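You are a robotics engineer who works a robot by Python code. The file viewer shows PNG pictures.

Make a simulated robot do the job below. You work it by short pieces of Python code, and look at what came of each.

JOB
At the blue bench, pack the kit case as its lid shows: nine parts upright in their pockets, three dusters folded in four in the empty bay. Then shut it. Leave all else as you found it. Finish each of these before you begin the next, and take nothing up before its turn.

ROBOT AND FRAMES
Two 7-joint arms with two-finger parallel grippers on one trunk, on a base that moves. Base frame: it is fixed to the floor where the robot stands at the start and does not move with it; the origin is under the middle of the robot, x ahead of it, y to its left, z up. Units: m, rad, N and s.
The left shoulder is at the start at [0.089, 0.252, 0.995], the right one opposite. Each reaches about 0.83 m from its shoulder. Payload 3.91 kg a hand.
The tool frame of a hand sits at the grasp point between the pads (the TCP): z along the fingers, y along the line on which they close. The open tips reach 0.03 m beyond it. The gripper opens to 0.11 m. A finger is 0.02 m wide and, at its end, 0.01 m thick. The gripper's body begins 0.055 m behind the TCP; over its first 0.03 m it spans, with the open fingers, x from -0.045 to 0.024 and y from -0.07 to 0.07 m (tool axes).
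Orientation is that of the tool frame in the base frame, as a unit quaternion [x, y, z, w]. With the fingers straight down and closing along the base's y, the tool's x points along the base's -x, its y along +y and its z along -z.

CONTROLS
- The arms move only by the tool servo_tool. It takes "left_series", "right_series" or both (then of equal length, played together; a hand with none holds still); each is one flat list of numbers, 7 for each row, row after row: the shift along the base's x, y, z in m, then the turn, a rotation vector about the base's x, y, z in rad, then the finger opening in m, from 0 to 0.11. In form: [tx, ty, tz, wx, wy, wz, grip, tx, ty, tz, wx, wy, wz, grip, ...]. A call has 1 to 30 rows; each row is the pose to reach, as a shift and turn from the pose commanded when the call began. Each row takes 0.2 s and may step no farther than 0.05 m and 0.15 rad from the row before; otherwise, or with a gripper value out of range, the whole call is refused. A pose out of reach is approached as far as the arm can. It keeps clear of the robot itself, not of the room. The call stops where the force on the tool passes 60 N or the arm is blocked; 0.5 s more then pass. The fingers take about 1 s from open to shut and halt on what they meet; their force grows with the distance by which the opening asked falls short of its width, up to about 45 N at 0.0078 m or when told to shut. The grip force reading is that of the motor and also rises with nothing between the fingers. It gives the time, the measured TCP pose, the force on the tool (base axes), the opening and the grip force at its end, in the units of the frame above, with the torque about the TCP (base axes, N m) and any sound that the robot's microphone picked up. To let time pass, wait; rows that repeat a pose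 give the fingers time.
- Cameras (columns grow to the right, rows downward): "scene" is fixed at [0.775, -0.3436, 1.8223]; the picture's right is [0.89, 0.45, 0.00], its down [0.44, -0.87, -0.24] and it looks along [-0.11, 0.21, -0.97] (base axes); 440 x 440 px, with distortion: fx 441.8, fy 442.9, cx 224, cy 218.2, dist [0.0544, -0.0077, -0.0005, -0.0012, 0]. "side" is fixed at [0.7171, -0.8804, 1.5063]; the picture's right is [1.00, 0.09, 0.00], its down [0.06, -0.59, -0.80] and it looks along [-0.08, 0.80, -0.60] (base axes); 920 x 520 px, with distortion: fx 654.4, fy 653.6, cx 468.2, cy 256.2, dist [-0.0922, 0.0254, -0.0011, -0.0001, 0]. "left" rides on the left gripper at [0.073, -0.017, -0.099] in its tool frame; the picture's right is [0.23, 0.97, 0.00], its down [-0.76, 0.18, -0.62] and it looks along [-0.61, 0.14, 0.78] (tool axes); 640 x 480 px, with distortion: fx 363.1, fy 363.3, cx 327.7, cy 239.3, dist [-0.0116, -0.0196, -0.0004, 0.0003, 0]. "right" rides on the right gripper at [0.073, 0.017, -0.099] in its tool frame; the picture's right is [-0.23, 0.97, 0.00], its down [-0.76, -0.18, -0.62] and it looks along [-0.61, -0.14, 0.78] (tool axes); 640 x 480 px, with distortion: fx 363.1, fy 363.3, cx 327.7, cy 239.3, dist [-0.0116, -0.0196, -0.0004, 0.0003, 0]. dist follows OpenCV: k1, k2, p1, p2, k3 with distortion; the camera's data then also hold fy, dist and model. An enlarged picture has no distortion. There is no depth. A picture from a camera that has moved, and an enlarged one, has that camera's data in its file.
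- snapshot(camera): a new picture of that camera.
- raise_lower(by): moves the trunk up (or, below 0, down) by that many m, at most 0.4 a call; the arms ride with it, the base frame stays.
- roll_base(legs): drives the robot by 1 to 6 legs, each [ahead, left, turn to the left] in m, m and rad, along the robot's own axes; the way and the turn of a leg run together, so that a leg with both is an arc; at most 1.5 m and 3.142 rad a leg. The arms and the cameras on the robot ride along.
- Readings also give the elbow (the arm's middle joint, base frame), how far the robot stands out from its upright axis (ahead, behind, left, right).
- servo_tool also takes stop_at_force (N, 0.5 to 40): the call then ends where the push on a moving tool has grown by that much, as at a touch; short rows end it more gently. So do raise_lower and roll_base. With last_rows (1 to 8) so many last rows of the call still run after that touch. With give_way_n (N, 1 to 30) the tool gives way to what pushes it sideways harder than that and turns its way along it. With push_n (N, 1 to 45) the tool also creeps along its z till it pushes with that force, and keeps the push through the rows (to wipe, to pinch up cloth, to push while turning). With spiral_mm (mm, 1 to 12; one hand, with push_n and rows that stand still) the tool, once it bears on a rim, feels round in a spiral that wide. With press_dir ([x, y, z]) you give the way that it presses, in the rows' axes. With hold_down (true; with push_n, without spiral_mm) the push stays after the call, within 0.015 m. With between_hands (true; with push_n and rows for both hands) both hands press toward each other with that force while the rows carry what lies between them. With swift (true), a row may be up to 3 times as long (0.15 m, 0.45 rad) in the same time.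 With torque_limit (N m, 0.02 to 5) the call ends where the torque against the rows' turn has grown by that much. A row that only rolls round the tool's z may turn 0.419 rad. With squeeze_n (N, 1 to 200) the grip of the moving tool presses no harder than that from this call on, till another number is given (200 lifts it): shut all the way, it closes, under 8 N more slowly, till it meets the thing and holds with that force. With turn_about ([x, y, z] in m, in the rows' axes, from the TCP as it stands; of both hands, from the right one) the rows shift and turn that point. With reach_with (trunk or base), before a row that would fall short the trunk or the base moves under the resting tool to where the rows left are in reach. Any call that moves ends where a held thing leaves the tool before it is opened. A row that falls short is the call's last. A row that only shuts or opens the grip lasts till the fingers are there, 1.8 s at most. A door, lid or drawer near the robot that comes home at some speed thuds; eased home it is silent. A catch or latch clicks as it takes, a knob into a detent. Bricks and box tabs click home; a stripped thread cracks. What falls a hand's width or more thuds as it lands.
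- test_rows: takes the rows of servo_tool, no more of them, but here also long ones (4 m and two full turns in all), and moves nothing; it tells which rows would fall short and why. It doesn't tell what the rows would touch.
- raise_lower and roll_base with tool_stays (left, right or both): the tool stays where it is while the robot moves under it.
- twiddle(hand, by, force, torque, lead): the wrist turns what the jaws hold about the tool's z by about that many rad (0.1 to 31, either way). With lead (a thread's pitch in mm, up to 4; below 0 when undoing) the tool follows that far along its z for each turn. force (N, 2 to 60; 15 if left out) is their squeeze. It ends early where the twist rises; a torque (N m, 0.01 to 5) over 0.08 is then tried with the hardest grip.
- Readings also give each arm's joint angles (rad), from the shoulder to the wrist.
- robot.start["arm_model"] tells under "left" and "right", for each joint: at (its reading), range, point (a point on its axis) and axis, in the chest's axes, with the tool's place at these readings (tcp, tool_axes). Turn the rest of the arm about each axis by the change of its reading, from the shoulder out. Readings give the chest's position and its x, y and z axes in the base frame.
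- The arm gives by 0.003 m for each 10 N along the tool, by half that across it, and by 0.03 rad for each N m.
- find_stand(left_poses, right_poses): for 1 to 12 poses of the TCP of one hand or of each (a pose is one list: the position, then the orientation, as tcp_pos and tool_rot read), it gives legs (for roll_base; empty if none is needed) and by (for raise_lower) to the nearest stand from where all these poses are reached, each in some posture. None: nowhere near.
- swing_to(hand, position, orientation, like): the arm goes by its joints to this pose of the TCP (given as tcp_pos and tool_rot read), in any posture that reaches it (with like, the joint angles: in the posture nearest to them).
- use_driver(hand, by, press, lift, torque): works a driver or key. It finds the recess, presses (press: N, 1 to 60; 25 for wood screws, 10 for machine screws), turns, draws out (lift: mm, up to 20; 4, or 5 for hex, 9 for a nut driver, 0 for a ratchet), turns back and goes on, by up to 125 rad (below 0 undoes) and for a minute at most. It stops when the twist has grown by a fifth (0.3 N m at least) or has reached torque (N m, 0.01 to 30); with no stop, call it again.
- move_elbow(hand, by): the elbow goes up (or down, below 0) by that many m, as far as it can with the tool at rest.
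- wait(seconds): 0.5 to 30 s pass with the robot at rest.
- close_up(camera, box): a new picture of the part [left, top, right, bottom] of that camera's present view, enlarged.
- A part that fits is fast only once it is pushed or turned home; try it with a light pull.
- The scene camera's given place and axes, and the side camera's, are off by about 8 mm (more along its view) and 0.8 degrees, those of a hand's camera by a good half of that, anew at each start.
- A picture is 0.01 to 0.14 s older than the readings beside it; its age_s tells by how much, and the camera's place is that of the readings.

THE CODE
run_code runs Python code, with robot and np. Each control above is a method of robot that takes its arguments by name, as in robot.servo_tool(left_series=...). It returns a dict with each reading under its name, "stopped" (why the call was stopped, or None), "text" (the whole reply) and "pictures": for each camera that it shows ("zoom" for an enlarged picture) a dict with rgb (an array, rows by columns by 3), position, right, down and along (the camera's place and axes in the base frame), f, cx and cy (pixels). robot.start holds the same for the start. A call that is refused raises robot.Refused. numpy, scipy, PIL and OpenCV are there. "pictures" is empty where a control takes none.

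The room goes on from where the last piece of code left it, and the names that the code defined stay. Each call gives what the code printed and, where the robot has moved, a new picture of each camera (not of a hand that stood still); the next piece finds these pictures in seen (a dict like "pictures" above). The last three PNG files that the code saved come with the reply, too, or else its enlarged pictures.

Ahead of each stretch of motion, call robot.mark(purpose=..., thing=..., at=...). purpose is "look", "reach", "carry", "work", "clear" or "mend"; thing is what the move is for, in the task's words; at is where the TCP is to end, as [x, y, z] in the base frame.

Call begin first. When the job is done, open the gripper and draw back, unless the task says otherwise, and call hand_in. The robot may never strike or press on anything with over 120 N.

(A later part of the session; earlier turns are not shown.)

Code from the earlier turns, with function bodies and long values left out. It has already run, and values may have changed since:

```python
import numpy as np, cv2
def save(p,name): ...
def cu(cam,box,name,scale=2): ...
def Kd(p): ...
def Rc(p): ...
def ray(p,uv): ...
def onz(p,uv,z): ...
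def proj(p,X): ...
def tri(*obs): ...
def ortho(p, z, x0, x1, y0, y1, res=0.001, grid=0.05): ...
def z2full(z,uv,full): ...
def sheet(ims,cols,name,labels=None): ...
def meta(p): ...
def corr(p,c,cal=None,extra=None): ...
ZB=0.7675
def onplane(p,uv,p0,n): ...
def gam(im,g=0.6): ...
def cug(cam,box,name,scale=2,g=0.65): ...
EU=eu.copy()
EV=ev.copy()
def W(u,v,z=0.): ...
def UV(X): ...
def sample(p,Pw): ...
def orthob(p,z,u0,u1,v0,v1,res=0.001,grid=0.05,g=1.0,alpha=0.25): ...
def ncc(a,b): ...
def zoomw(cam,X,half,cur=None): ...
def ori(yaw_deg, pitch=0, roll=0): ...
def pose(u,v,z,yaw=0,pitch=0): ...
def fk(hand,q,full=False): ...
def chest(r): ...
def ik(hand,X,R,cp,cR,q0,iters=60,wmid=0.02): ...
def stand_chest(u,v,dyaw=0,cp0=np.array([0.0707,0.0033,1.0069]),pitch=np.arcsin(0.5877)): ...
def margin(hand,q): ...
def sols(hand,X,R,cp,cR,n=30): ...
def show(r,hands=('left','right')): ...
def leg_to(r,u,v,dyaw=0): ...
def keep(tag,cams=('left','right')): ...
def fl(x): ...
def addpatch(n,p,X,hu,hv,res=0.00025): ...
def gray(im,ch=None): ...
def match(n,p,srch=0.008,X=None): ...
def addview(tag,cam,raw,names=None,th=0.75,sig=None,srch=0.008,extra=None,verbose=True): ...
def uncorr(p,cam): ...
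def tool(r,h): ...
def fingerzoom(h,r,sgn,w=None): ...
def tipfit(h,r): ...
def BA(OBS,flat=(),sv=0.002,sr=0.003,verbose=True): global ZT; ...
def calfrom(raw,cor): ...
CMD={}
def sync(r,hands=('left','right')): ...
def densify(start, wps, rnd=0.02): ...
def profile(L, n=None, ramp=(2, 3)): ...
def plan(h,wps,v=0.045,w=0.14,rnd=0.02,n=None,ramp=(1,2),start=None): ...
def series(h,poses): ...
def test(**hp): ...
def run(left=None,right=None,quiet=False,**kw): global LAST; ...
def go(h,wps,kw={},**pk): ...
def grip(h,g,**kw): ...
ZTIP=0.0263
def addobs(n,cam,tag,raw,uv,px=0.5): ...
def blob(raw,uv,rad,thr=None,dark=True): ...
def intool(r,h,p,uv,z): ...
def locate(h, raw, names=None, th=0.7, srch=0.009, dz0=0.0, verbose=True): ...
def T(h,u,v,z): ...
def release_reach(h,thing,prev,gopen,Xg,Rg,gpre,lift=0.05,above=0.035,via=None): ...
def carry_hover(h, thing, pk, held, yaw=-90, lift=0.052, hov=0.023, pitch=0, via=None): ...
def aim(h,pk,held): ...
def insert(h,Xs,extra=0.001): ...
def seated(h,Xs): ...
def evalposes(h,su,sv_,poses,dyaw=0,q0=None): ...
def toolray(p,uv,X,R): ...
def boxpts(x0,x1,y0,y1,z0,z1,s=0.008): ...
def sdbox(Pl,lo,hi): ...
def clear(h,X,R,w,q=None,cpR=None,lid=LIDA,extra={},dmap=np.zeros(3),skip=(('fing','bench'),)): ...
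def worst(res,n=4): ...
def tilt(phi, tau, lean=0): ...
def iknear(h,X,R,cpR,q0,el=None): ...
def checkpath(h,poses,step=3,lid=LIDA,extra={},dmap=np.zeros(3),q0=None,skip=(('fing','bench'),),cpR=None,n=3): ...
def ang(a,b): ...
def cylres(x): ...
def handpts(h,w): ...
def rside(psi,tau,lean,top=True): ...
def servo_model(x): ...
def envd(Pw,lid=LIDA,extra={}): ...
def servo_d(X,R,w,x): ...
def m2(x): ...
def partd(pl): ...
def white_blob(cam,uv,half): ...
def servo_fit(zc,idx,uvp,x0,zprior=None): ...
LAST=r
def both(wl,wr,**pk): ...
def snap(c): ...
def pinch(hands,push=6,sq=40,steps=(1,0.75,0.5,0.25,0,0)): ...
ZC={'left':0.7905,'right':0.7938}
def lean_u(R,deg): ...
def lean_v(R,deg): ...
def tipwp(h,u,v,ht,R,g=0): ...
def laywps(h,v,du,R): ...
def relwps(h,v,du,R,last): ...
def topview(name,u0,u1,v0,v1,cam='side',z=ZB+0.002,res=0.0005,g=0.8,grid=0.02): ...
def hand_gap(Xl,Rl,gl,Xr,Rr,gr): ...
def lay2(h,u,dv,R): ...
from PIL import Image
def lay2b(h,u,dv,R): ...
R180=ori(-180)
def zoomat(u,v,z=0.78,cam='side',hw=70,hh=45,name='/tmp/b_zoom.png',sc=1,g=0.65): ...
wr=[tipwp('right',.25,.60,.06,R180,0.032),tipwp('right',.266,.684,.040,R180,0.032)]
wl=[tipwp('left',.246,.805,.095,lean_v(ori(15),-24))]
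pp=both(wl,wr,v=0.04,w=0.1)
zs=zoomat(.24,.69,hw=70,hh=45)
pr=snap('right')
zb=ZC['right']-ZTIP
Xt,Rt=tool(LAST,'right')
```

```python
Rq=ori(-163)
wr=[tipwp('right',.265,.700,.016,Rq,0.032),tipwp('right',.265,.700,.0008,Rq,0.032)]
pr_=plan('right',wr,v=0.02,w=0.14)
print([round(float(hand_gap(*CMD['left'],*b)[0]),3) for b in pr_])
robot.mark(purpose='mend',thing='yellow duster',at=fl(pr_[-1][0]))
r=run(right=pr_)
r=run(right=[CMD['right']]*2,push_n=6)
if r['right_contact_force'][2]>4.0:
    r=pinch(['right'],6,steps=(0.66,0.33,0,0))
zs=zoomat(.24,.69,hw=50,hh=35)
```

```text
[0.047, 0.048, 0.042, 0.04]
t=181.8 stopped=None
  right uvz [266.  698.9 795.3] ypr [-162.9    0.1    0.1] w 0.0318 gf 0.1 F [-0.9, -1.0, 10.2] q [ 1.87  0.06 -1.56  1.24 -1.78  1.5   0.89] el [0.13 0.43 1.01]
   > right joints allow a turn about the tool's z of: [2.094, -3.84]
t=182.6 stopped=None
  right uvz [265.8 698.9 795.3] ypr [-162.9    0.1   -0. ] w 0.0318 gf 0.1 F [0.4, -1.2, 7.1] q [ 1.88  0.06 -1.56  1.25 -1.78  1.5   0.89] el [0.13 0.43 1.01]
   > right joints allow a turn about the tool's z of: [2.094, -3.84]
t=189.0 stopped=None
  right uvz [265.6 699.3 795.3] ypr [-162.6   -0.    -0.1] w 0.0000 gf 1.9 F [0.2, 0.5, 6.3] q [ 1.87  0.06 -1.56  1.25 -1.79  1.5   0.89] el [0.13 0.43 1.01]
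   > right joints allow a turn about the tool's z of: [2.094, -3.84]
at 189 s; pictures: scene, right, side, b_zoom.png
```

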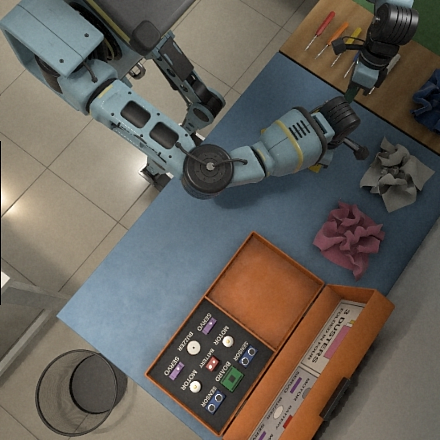

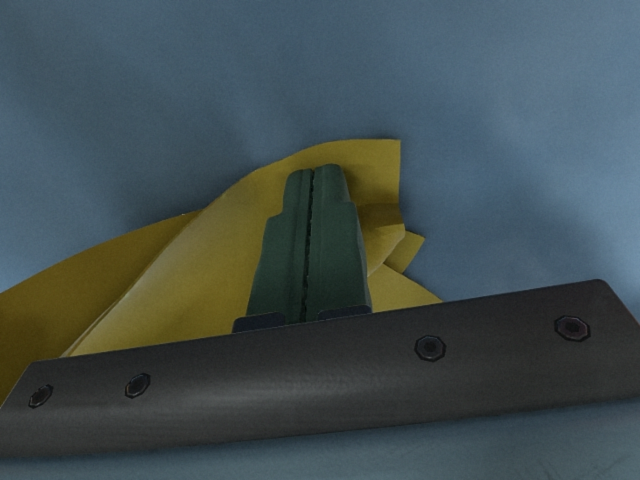

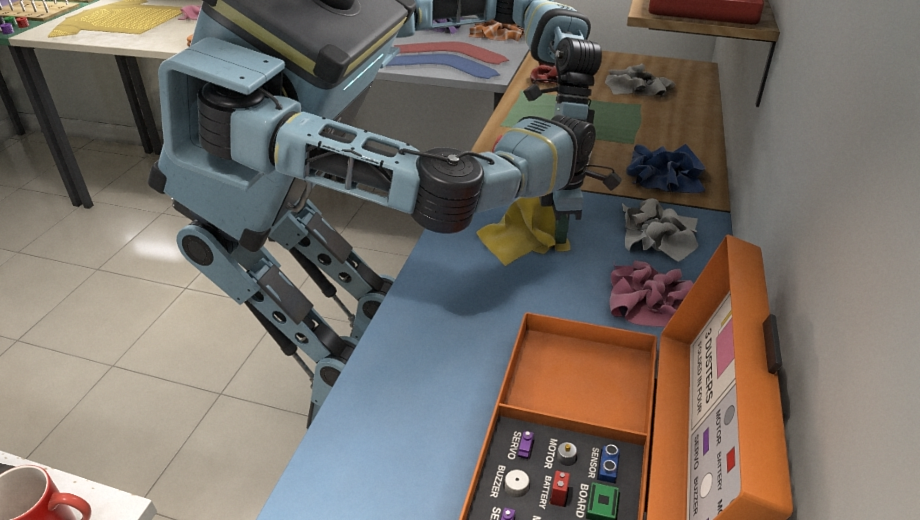

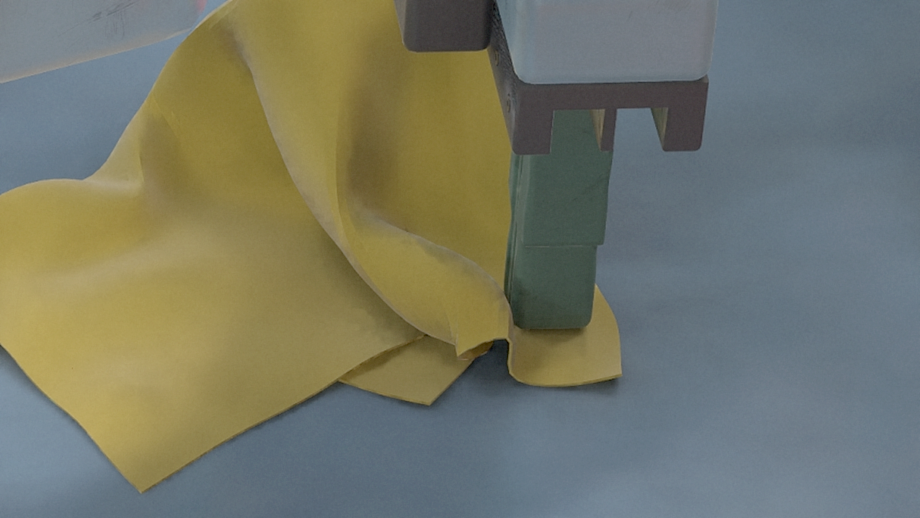

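```python
print(r['text'])
pr=snap('right')
zr=corr(cug('right',[180,110,440,305],'/tmp/r_zoom.png',1.5,0.6),'right')
print(UV(onz(pr,(400,140),zb+0.003))*1000, UV(onz(pr,(340,140),zb+0.003))*1000,UV(onz(pr,(260,166),zb+0.003))*1000,UV(onz(pr,(399,200),zb+0.003))*1000)
print(UV(onz(zs,(621,377),ZB+.002))*1000)
```

```text
clock: 189.0
left_tcp_pos: [0.7945, 0.2765, 0.8812]
left_tool_rot: [-0.042, 0.977, -0.202, -0.044]
left_contact_force: [-1.2, 0.1, 0.8]
left_mean force: [-1.15, 0.02, 0.84]
left_wrist_torque: [0.06, -0.17, 0.03]
left_gripper_width: 0.0018
left_finger_force: 45.3
left_joint angles: [2.117, 0.785, -1.691, 1.794, -1.346, 1.112, -1.936]
left_elbow: [0.6669, 0.6251, 1.089]
right_tcp_pos: [0.7937, 0.1584, 0.7953]
right_tool_rot: [0.998, 0.062, 0.0, -0.001]
right_contact_force: [0.2, 0.5, 6.3]
right_mean force: [0.14, 0.52, 6.22]
right_wrist_torque: [0.08, -0.02, 0.0]
right_gripper_width: 0.0
right_finger_force: 1.9
right_joint angles: [1.874, 0.065, -1.557, 1.253, -1.787, 1.497, 0.89]
right_elbow: [0.6068, -0.0861, 1.0141]
right joints allow a turn about the tool's z of: [2.094, -3.84]
trunk travel left (down, up): [-0.353, 0.161]
robot x, y, heading: [0.2563, 0.2232, -0.183]
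stands out: [0.64, 0.31, 0.54, 0.32]
chest position: [0.3132, 0.2147, 1.0994]
chest axes: [[0.8475, -0.1547, -0.5077], [0.1795, 0.9838, 0.0], [0.4995, -0.0911, 0.8615]]
[288.9831 671.6246 770.5   ] [287.3633 693.0288 770.5   ] [274.86   722.1332 770.5   ] [263.9083 667.0923 770.5   ]
[286.9532 664.2984 769.5   ]
at 189 s; pictures: r_zoom.png
```

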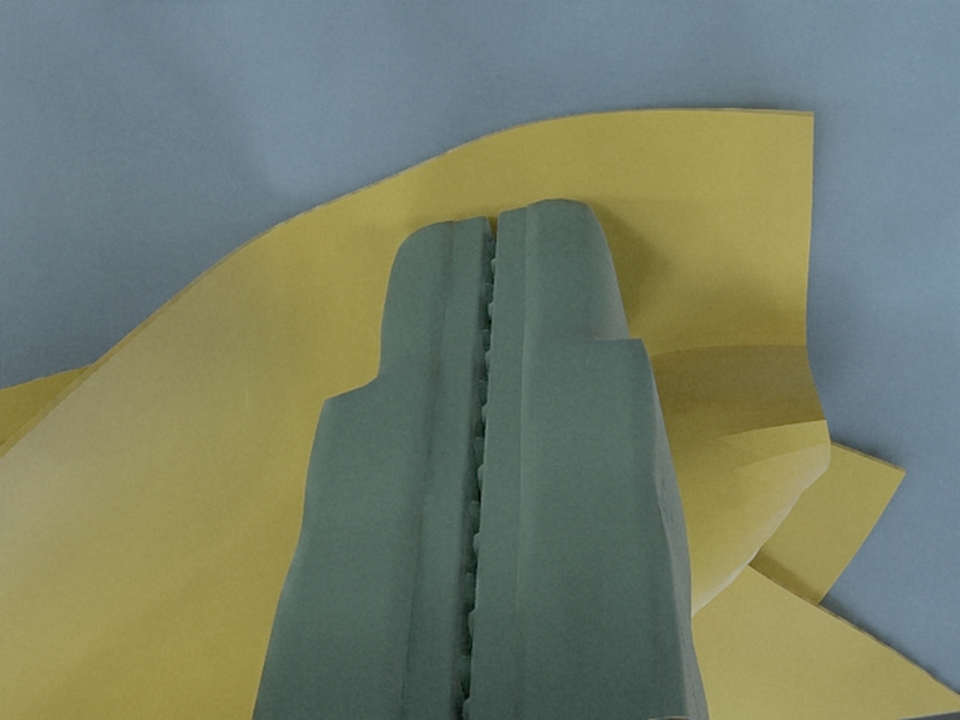

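```python
X,R,_=CMD['right']
robot.mark(purpose='mend',thing='yellow duster',at=fl(X+0.024*EU-0.006*EV))
rows=[[X+f*(0.024*EU-0.006*EV),R,0.0] for f in(0.25,0.6,0.9,1.0)]
r=run(right=rows,push_n=4)
X=CMD['right'][0]
r=go('right',[(X+[0,0,0.012],ori(-168),0.004),(X+[0,0,0.014]+0.006*EU,ori(-172),0.032)],v=0.01,n=4)
pr=snap('right'); Image.fromarray(gam(pr['rgb'],.7)).resize((1280,960),Image.LANCZOS).save('/tmp/r.png')
zs=zoomat(.26,.69,hw=50,hh=35)
```

```text
t=190.1 stopped=None
  right uvz [288.6 693.5 794.2] ypr [-162.6    0.2   -0.2] w 0.0000 gf 0.4 F [-1.2, 0.5, 1.9] q [ 1.88  0.04 -1.55  1.14 -1.78  1.49  0.8 ] el [0.13 0.43 1.02]
   > right joints allow a turn about the tool's z of: [2.269, -3.665]
t=191.6 stopped=None
  right uvz [295.4 692.4 807.4] ypr [-172.4   -0.1    0.3] w 0.0322 gf 0.1 F [-0.3, -0.3, -0.4] q [ 1.9   0.03 -1.53  1.12 -1.78  1.52  0.96] el [0.13 0.44 1.02]
   > right joints allow a turn about the tool's z of: [2.094, -3.84]
at 192 s; pictures: scene, right, side, r.png, b_zoom.png
```

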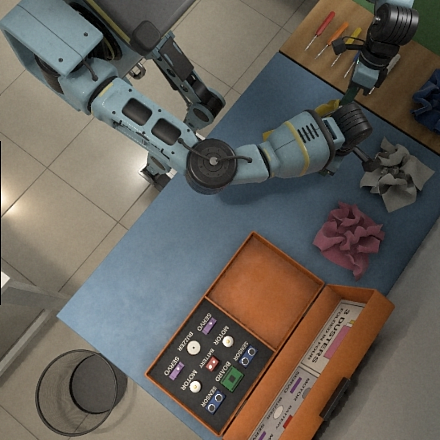

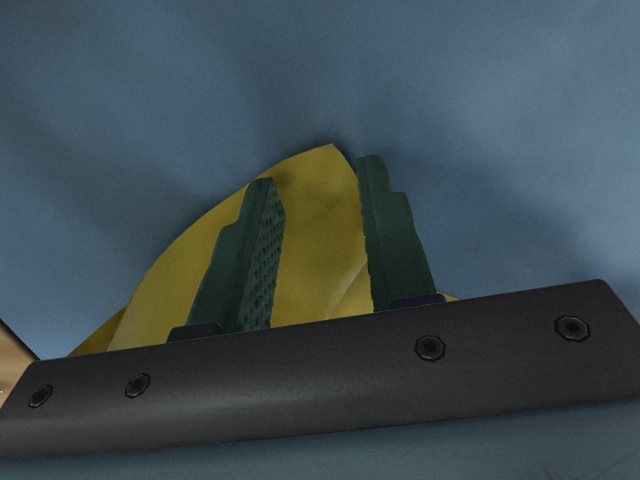

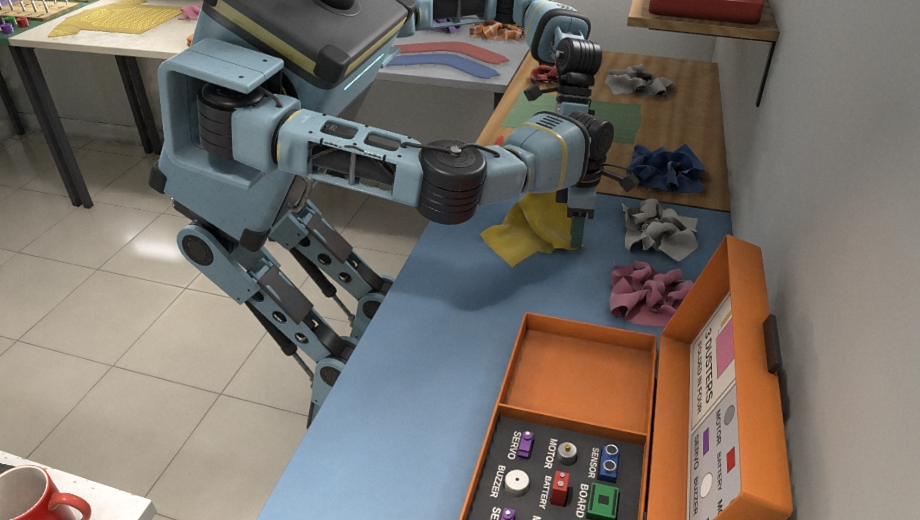

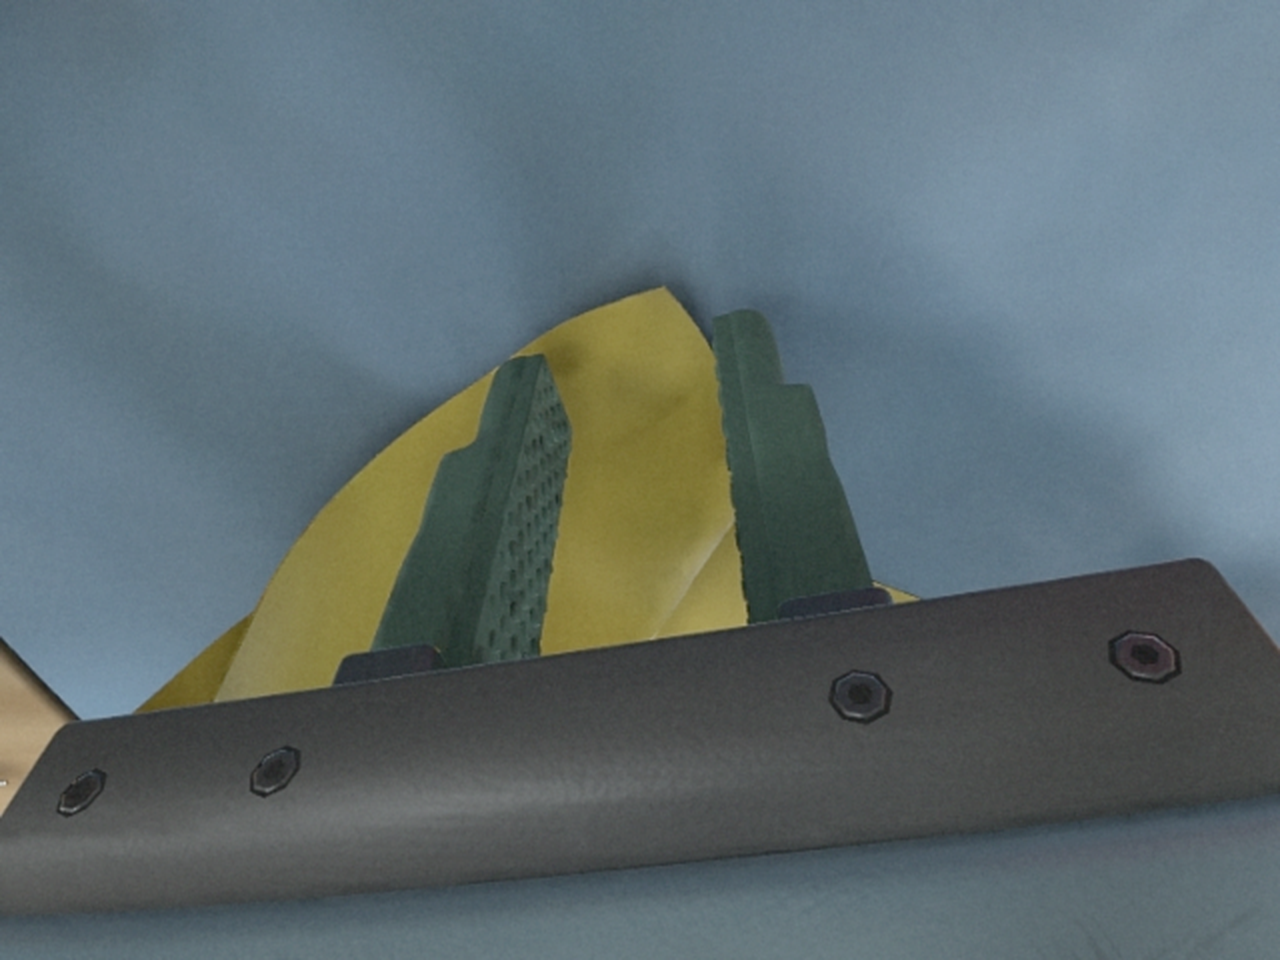

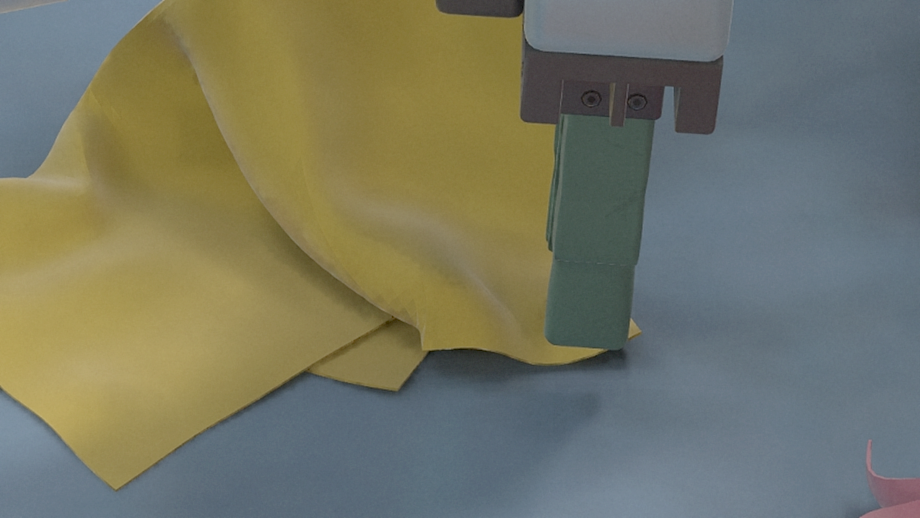

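```python
for nm,px in dict(d=(664,287),t1=(560,326),t2=(495,372),t3=(380,452),t4=(290,550),s1=(712,350),e=(730,520),u1=(250,615),u2=(140,708)).items():
    print(nm,np.round(UV(onz(pr,(px[0]/2,px[1]/2),zb+0.002))*1000,1),np.round(UV(onz(pr,(px[0]/2,px[1]/2),zb+0.008))*1000,1))
for nm,px in dict(d=(641,333),s1=(545,364),s2=(460,348),e=(424,350),c=(399,391),c2=(428,352)).items(): print(nm,np.round(UV(onz(zs,px,ZB+.002))*1000))
print(UV(tri((pr,(332,143.5)),(zs,(641,333)))[0])*1000)
```

```text
d [309.3 685.9 769.5] [312.  685.7 775.5]
t1 [302.9 708.1 769.5] [305.9 706.9 775.5]
t2 [293.6 724.1 769.5] [296.9 722.2 775.5]
t3 [275.1 756.1 769.5] [279.2 752.8 775.5]
t4 [246.2 790.6 769.5] [251.6 785.8 775.5]
s1 [294.3 677.1 769.5] [297.6 677.3 775.5]
e [245.6 674.9 769.5] [251.1 675.2 775.5]
u1 [222.3 812.9 769.5] [228.8 807.2 775.5]
u2 [180.9 871.2 769.5] [189.2 862.9 775.5]
d [309. 685. 770.]
s1 [287. 665. 770.]
s2 [265. 666. 770.]
e [256. 663. 770.]
c [253. 644. 770.]
c2 [258. 662. 770.]
[308.9104 685.9538 768.567 ]
at 192 s; pictures: none, as the robot has not moved
```

```python
Rq=ori(-157,7)
wr=[tipwp('right',.2845,.7045,.012,Rq,0.032),tipwp('right',.2845,.7045,.0012,Rq,0.032)]
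pr_=plan('right',wr,v=0.015,w=0.12)
print([round(float(hand_gap(*CMD['left'],*b)[0]),3) for b in pr_])
robot.mark(purpose='mend',thing='yellow duster',at=fl(pr_[-1][0]))
r=run(right=pr_)
r=run(right=[CMD['right']]*2,push_n=7)
if r['right_contact_force'][2]>4.0:
    r=pinch(['right'],7,steps=(0.66,0.33,0))
zs=zoomat(.26,.69,hw=50,hh=35)
```

```text
[0.052, 0.049, 0.045, 0.042, 0.04]
t=193.0 stopped=None
  right uvz [288.5 705.1 795.1] ypr [-157.5    6.7    0.5] w 0.0322 gf 0.0 F [-0.9, -0.9, 2.4] q [ 1.89 -0.08 -1.55  0.93 -1.71  1.58  0.62] el [0.12 0.47 1.02]
   > right joints allow a turn about the tool's z of: [2.443, -3.491]
t=193.8 stopped=None
  right uvz [288.4 705.  794.9] ypr [-157.5    6.5    0.5] w 0.0322 gf 0.0 F [0.0, -0.8, 6.2] q [ 1.89 -0.07 -1.55  0.94 -1.71  1.57  0.62] el [0.12 0.47 1.02]
   > right joints allow a turn about the tool's z of: [2.443, -3.491]
t=200.2 stopped=None
  right uvz [287.6 706.1 794.6] ypr [-157.3    6.6    0.4] w 0.0000 gf 1.5 F [-0.4, 1.3, 8.2] q [ 1.89 -0.08 -1.55  0.94 -1.71  1.57  0.62] el [0.12 0.47 1.02]
   > right joints allow a turn about the tool's z of: [2.443, -3.491]
at 200 s; pictures: scene, right, side, b_zoom.png
```

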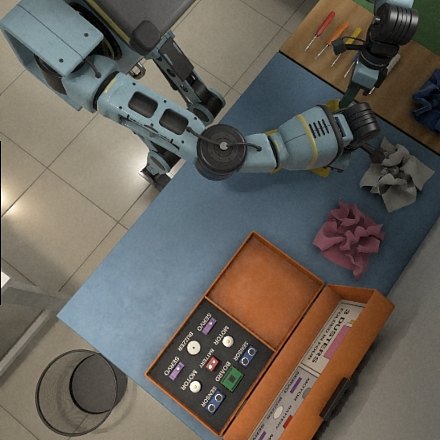

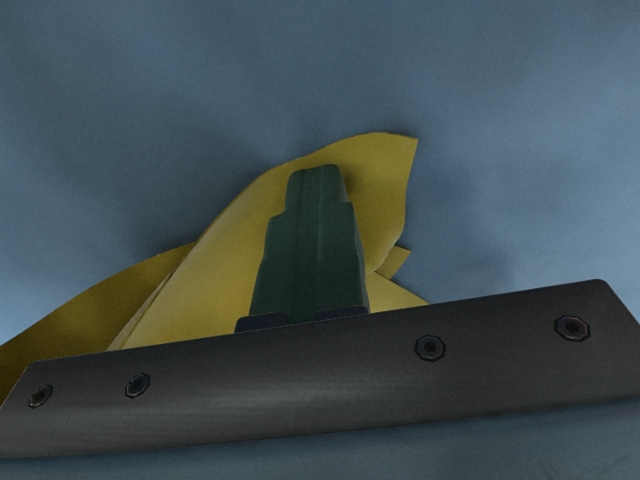

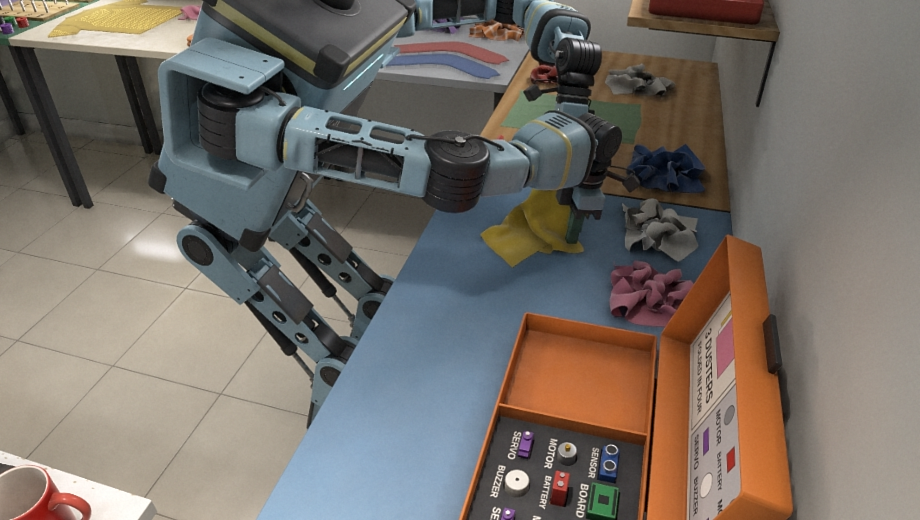

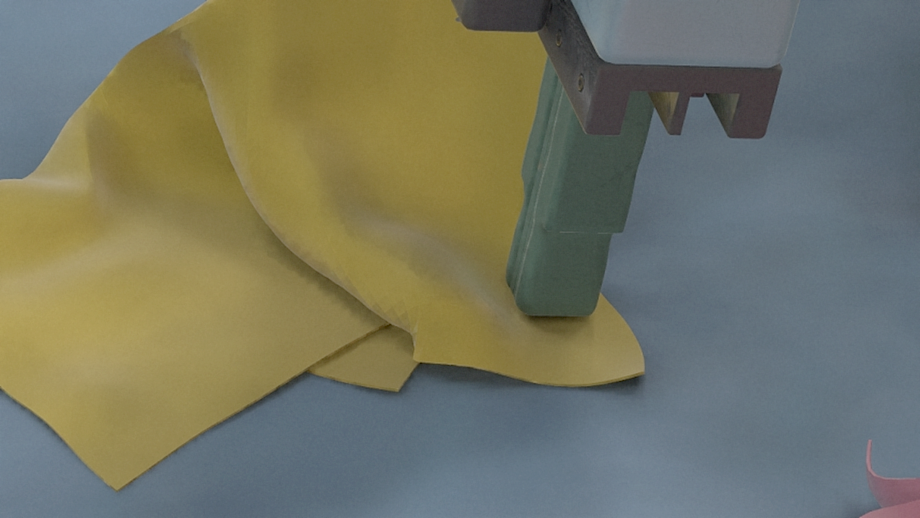

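```python
pr=snap('right'); Image.fromarray(gam(pr['rgb'],.65)).resize((1280,960),Image.LANCZOS).save('/tmp/r.png')
for nm,px in dict(d=(418,139),t0=(375,132),t1=(330,143),t2=(280,164),t3=(235,195),s1=(406,190),s2=(403,232),u0=(190,245),u1=(130,266),u2=(60,305)).items():
    print(nm,np.round(UV(onz(pr,px,zb+0.002))*1000,1),np.round(UV(onz(pr,px,zb+0.008))*1000,1))
print(r['right_wrist_torque'],r['right_contact_force'])
print(UV(onz(zs,(644,374),ZB+.002))*1000)
```

```text
d [313.  673.3 769.5] [316.1 675.7 775.5]
t0 [313.3 689.2 769.5] [316.4 690.7 775.5]
t1 [306.7 704.  769.5] [310.2 704.7 775.5]
t2 [295.4 720.9 769.5] [299.4 720.8 775.5]
t3 [278.2 737.5 769.5] [283.2 736.5 775.5]
s1 [290.6 670.4 769.5] [294.9 672.9 775.5]
s2 [267.9 664.3 769.5] [273.3 667.1 775.5]
u0 [246.4 757.9 769.5] [253.  755.8 775.5]
u1 [227.6 787.6 769.5] [235.2 784.  775.5]
u2 [188.6 832.3 769.5] [198.2 826.4 775.5]
[0.07, -0.03, 0.01] [-0.4, 1.3, 8.2]
[312.0964 667.2489 769.5   ]
at 200 s; pictures: r.png
```

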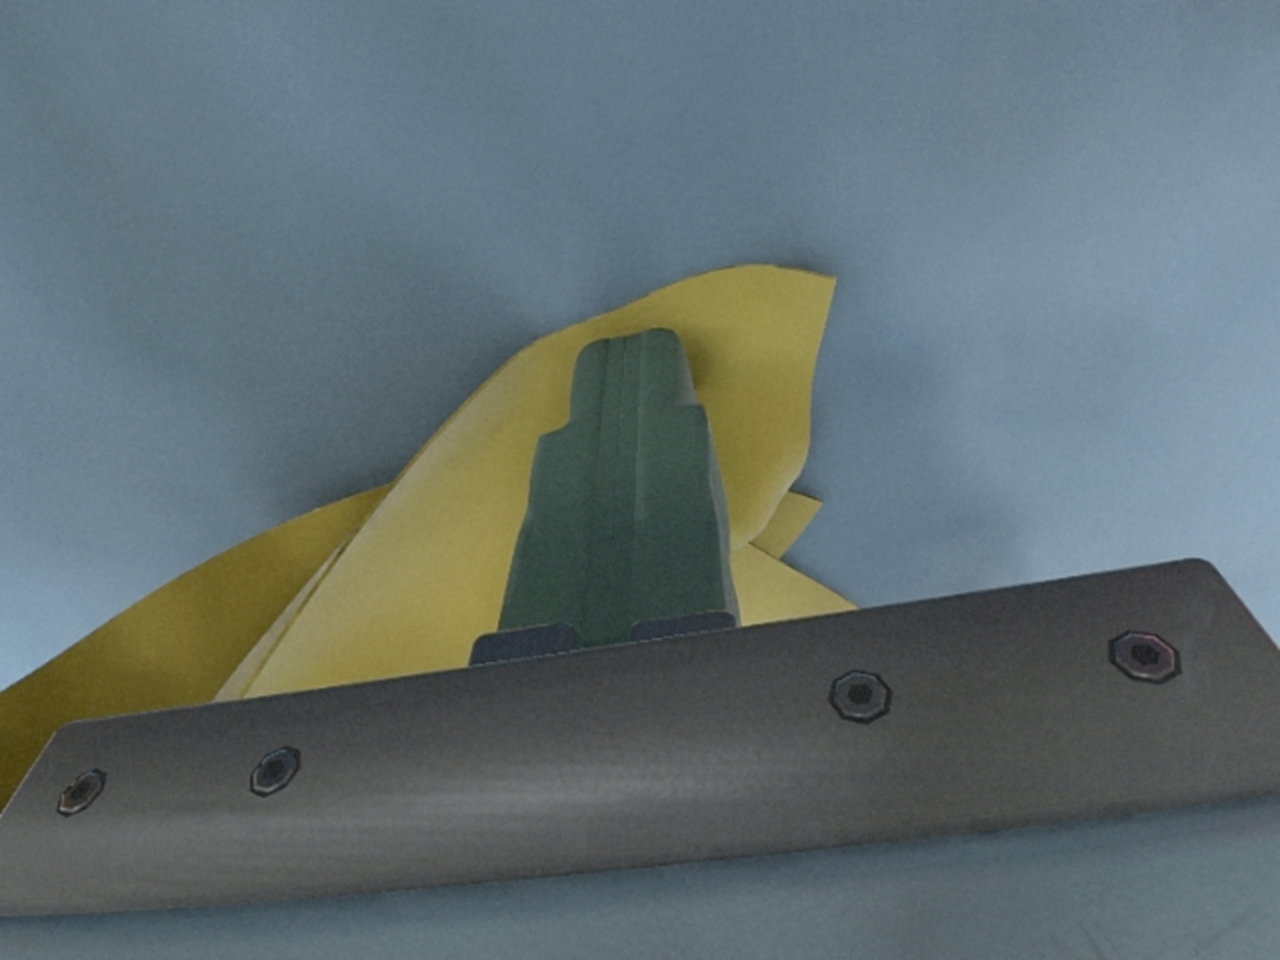

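```python
X,R,_=CMD['right']
Rq=lean_v(ori(-157,5),1.2)
robot.mark(purpose='mend',thing='yellow duster',at=fl(tipwp('right',.2835,.7045,.008,Rq)[0]))
r=go('right',[(X+[0,0,0.007],R,0.004),tipwp('right',.2835,.7045,.009,Rq,0.036)],v=0.01,n=3)
T0=np.array(r['right_wrist_torque']); F0=np.array(r['right_contact_force']); print(T0,F0)
pr=snap('right'); Image.fromarray(gam(pr['rgb'],.65)).resize((1280,960),Image.LANCZOS).save('/tmp/r.png')
zs=zoomat(.26,.69,hw=50,hh=35)
```

```text
t=201.1 stopped=None
  right uvz [285.5 703.4 799.5] ypr [-157.1    4.6   -1. ] w 0.0360 gf 0.0 F [-0.2, 0.0, -0.7] q [ 1.89 -0.02 -1.54  1.03 -1.71  1.55  0.65] el [0.12 0.45 1.02]
   > right joints allow a turn about the tool's z of: [2.443, -3.665]
[ 0.01 -0.03  0.  ] [-0.2  0.  -0.7]
at 201 s; pictures: scene, right, side, r.png, b_zoom.png
```

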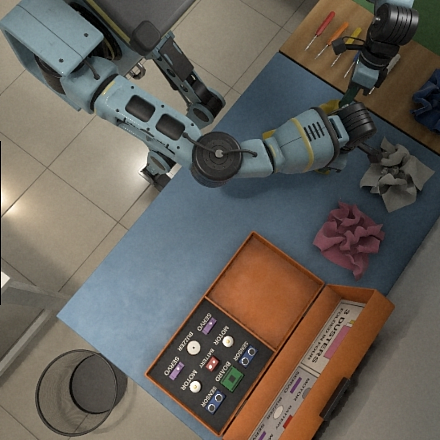

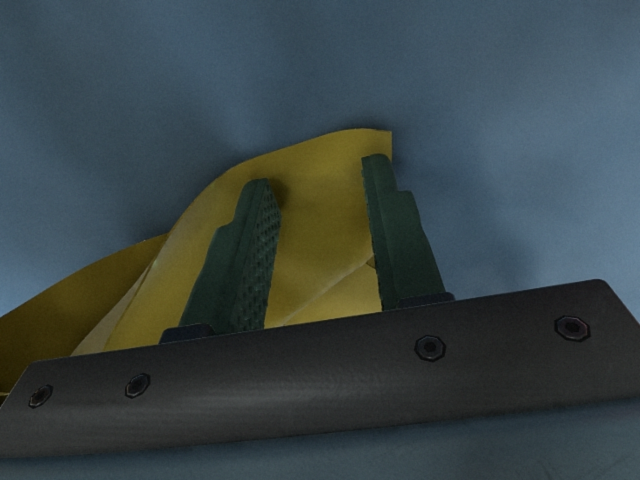

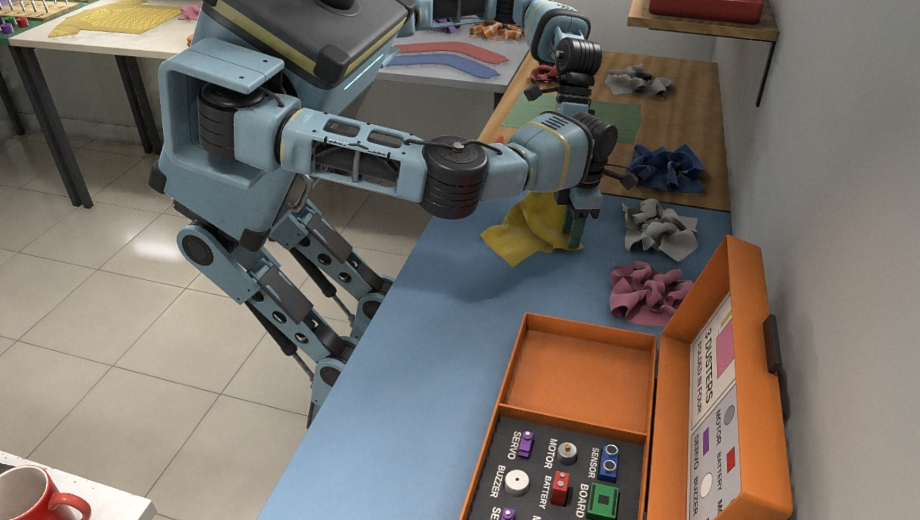

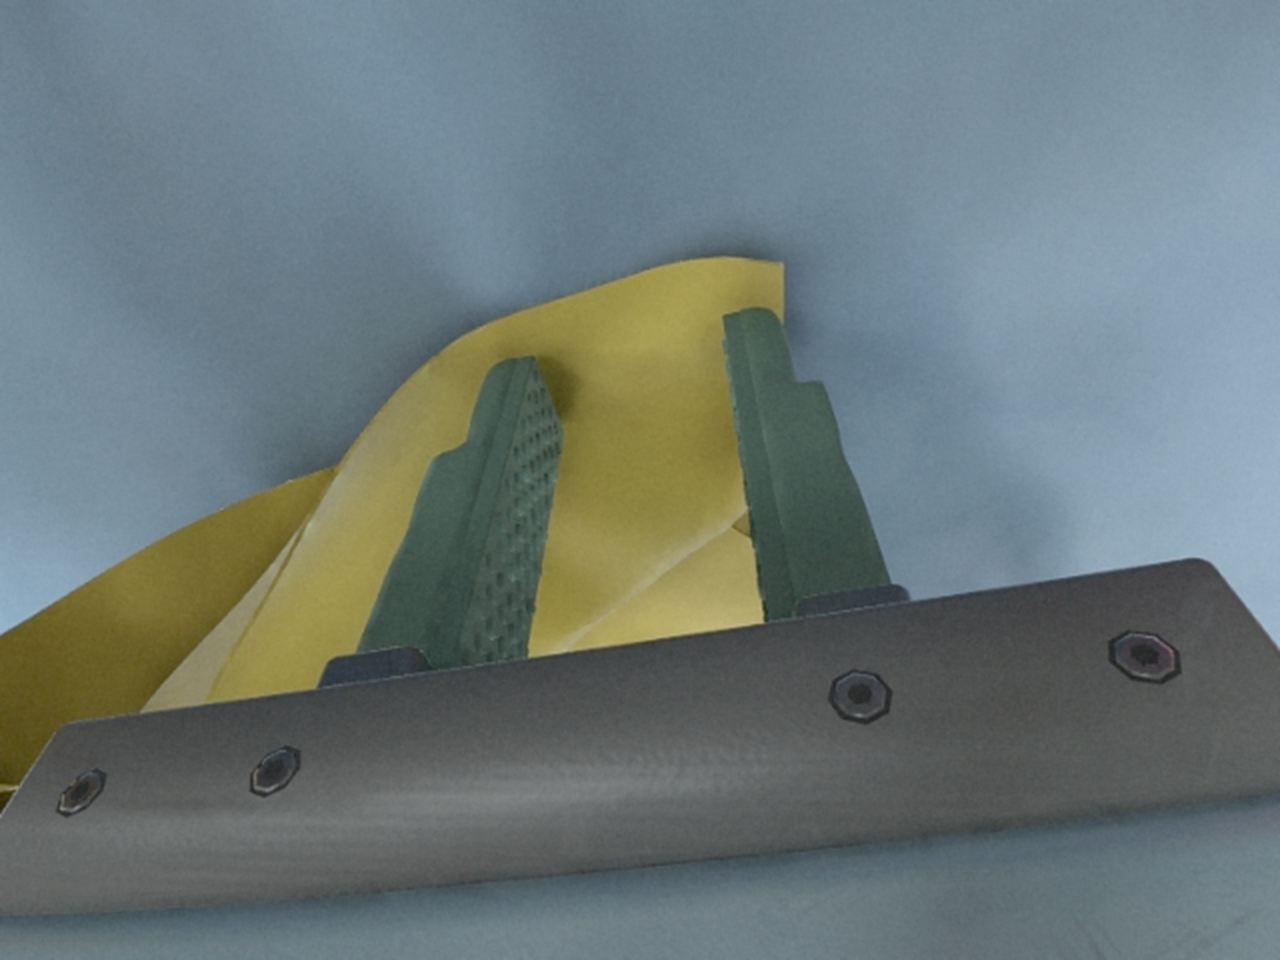

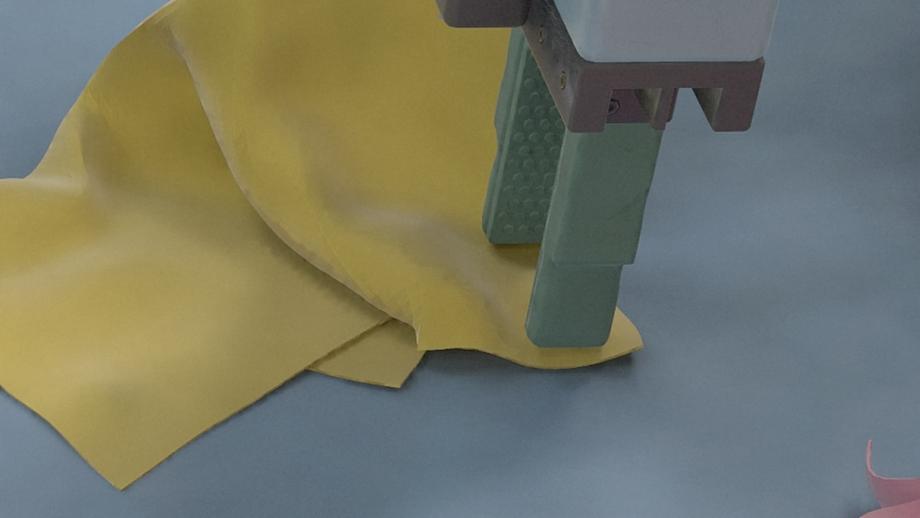

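```python
def imbalance(r,h,T0,F0):
    X,R=tool(r,h); F=np.array(r.get(h+'_mean force',r[h+'_contact_force']))-F0; T=np.array(r[h+'_wrist_torque'])-T0
    Ft=R.inv().apply(F); Tt=R.inv().apply(T)-np.cross([0,0,ZTIP],Ft)
    # load acts at tool (x,y): Tt=(y*Fz,-x*Fz,..)
    return dict(Fz=round(-Ft[2],1),y_mm=round(1000*Tt[0]/Ft[2],1),x_mm=round(-1000*Tt[1]/Ft[2],1),ydir_v=round(float(R.apply([0,1,0])@EV),2))
X,R,g=CMD['right']
r=run(right=[tipwp('right',.2855,.7045,.004,Rq,g),tipwp('right',.2865,.7045,.0005,Rq,g)])
r=run(right=[CMD['right']]*3,push_n=10)
print(imbalance(r,'right',T0,F0), r['right_wrist_torque'])
```

```text
t=202.0 stopped=None
  right uvz [288.6 703.4 794.5] ypr [-157.2    4.6   -0.9] w 0.0360 gf 0.5 F [-2.4, -1.2, 8.6] q [ 1.88 -0.04 -1.54  1.   -1.72  1.54  0.64] el [0.12 0.46 1.02]
   > right joints allow a turn about the tool's z of: [2.443, -3.491]
t=202.7 stopped=None
  right uvz [288.5 703.4 794.4] ypr [-157.2    4.6   -0.9] w 0.0360 gf 0.2 F [-2.8, -1.1, 10.6] q [ 1.88 -0.04 -1.54  1.   -1.72  1.54  0.64] el [0.12 0.46 1.02]
   > right joints allow a turn about the tool's z of: [2.443, -3.491]
{'Fz': np.float64(10.3), 'y_mm': np.float64(11.4), 'x_mm': np.float64(12.9), 'ydir_v': -0.92} [-0.11, -0.1, -0.03]
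at 203 s; pictures: scene, right, side
```

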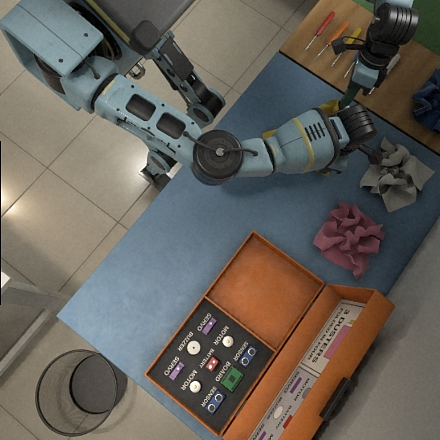

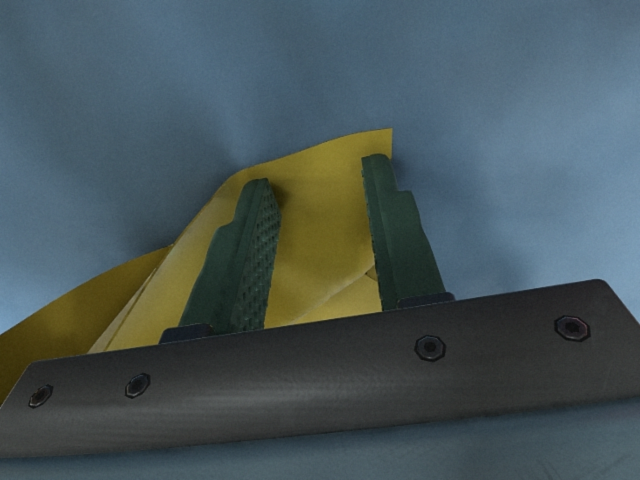

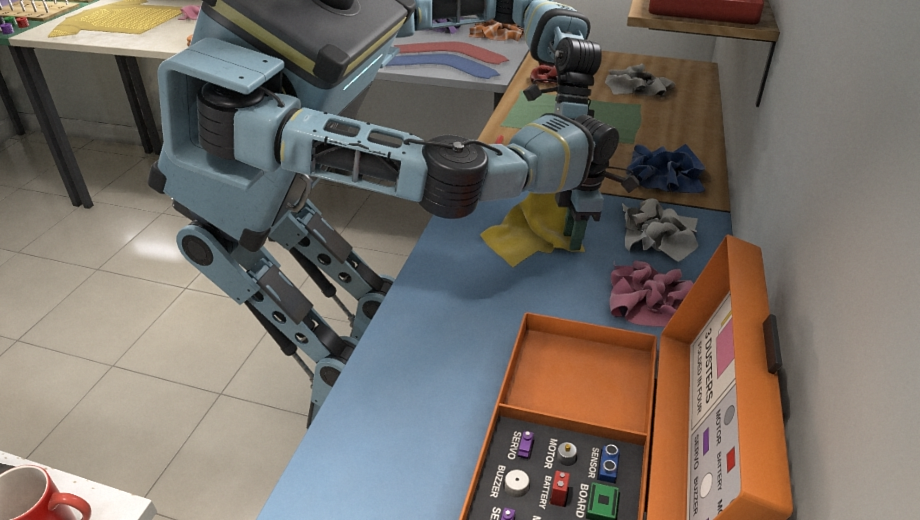

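```python
r=pinch(['right'],10,steps=(0.66,0.33,0))
zs=zoomat(.26,.69,hw=50,hh=35)
```

```text
t=205.1 stopped=None
  right uvz [289.2 704.4 794.4] ypr [-156.7    4.7   -1.3] w 0.0021 gf 36.9 F [-0.1, -0.1, 9.9] q [ 1.88 -0.04 -1.54  0.99 -1.72  1.54  0.62] el [0.12 0.46 1.02]
   > right joints allow a turn about the tool's z of: [2.443, -3.491]
at 205 s; pictures: scene, right, side, b_zoom.png
```

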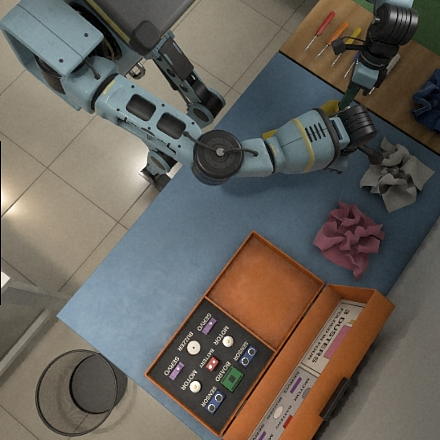

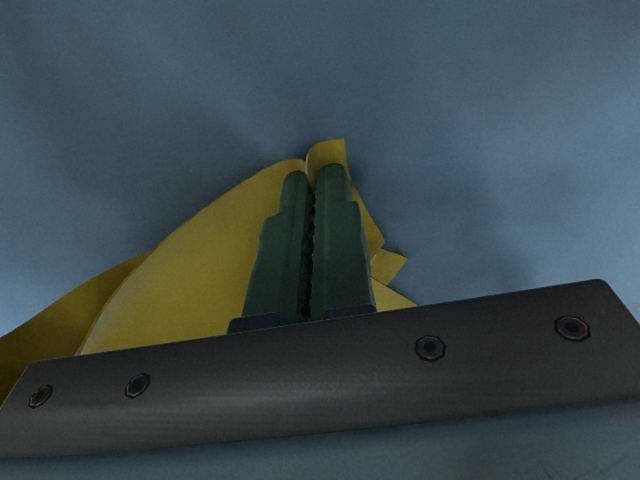

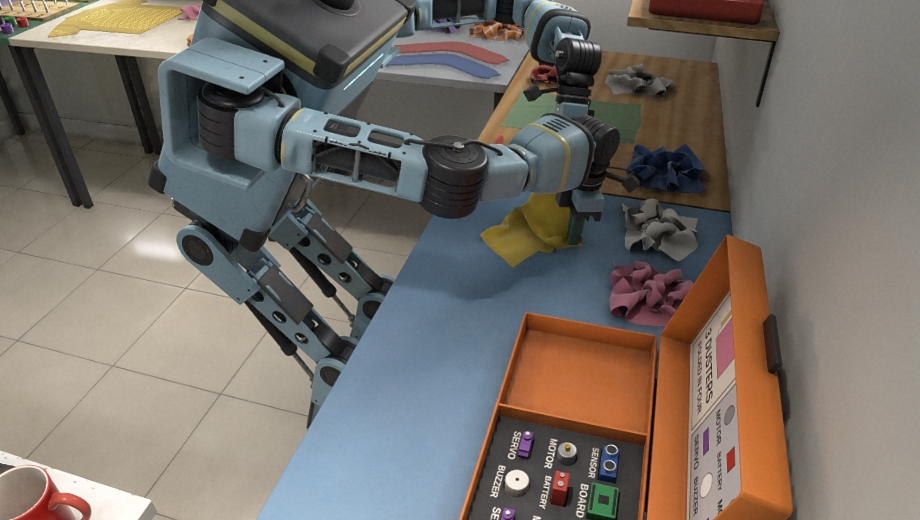

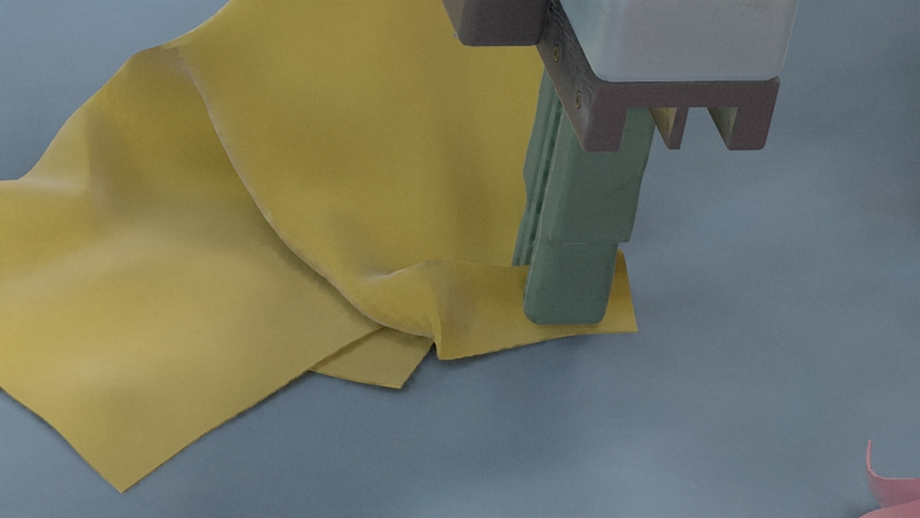

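```python
RL9=ori(90)
wl=[tipwp('left',.250,.80,.15,lean_v(ori(30),-14)),tipwp('left',.256,.757,.245,RL9)]
wr=[tipwp('right',.286,.695,.03,ori(-160,3)),tipwp('right',.282,.635,.14,ori(-172)),tipwp('right',.280,.575,.250,R180)]
pp=both(wl,wr,v=0.035,w=0.13)
def tipof(p): return p[0]+p[1].apply([0,0,ZTIP])
def gaps(pp): return [(int(1000*hand_gap(*a,*b)[0]),int(1000*np.linalg.norm(tipof(a)-tipof(b)))) for a,b in zip(pp['left'],pp['right'])]
print(test(**pp),gaps(pp))
checkpath('left',pp['left'],3); checkpath('right',pp['right'],4)
```

```text
every row is in reach [(46, 143), (51, 147), (53, 152), (47, 152), (44, 153), (46, 155), (36, 158), (29, 163), (24, 168), (18, 175), (15, 180), (17, 183)]
0 [247. 813. 899.] e0.000 m0.72 el [0.06 1.13 1.1 ] [('wrist-shelf', 38), ('fore-shelf', 61), ('body-shelf', 83)]
3 [251. 799. 953.] e0.000 m0.64 el [0.08 1.1  1.15] [('wrist-shelf', 37), ('fore-shelf', 51), ('body-shelf', 58)]
6 [253. 782. 988.] e0.000 m0.54 el [0.09 1.07 1.18] [('fore-shelf', 52), ('wrist-shelf', 58), ('body-shelf', 70)]
9 [ 255.  764. 1022.] e0.000 m0.46 el [0.09 1.03 1.21] [('fore-shelf', 61), ('body-shelf', 83), ('wrist-shelf', 83)]
11 [ 256.  757. 1036.] e0.000 m0.43 el [0.09 1.02 1.22] [('fore-shelf', 68), ('body-shelf', 92), ('wrist-shelf', 95)]
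0 [288. 699. 811.] e0.000 m0.40 el [0.13 0.45 1.02] [('body-bench', 99), ('cam-bench', 125), ('wrist-shelf', 163)]
4 [283. 652. 903.] e0.000 m0.34 el [0.13 0.39 1.07] [('wrist-shelf', 182), ('body-bench', 193), ('body-shelf', 196)]
8 [281. 602. 994.] e0.000 m0.20 el [0.13 0.35 1.11] [('cam-wall', 203), ('cam-lid', 213), ('body-shelf', 219)]
11 [ 280.  575. 1044.] e0.000 m0.12 el [0.12 0.33 1.14] [('cam-wall', 204), ('cam-lid', 225), ('body-lid', 247)]
at 205 s; pictures: scene, side
```

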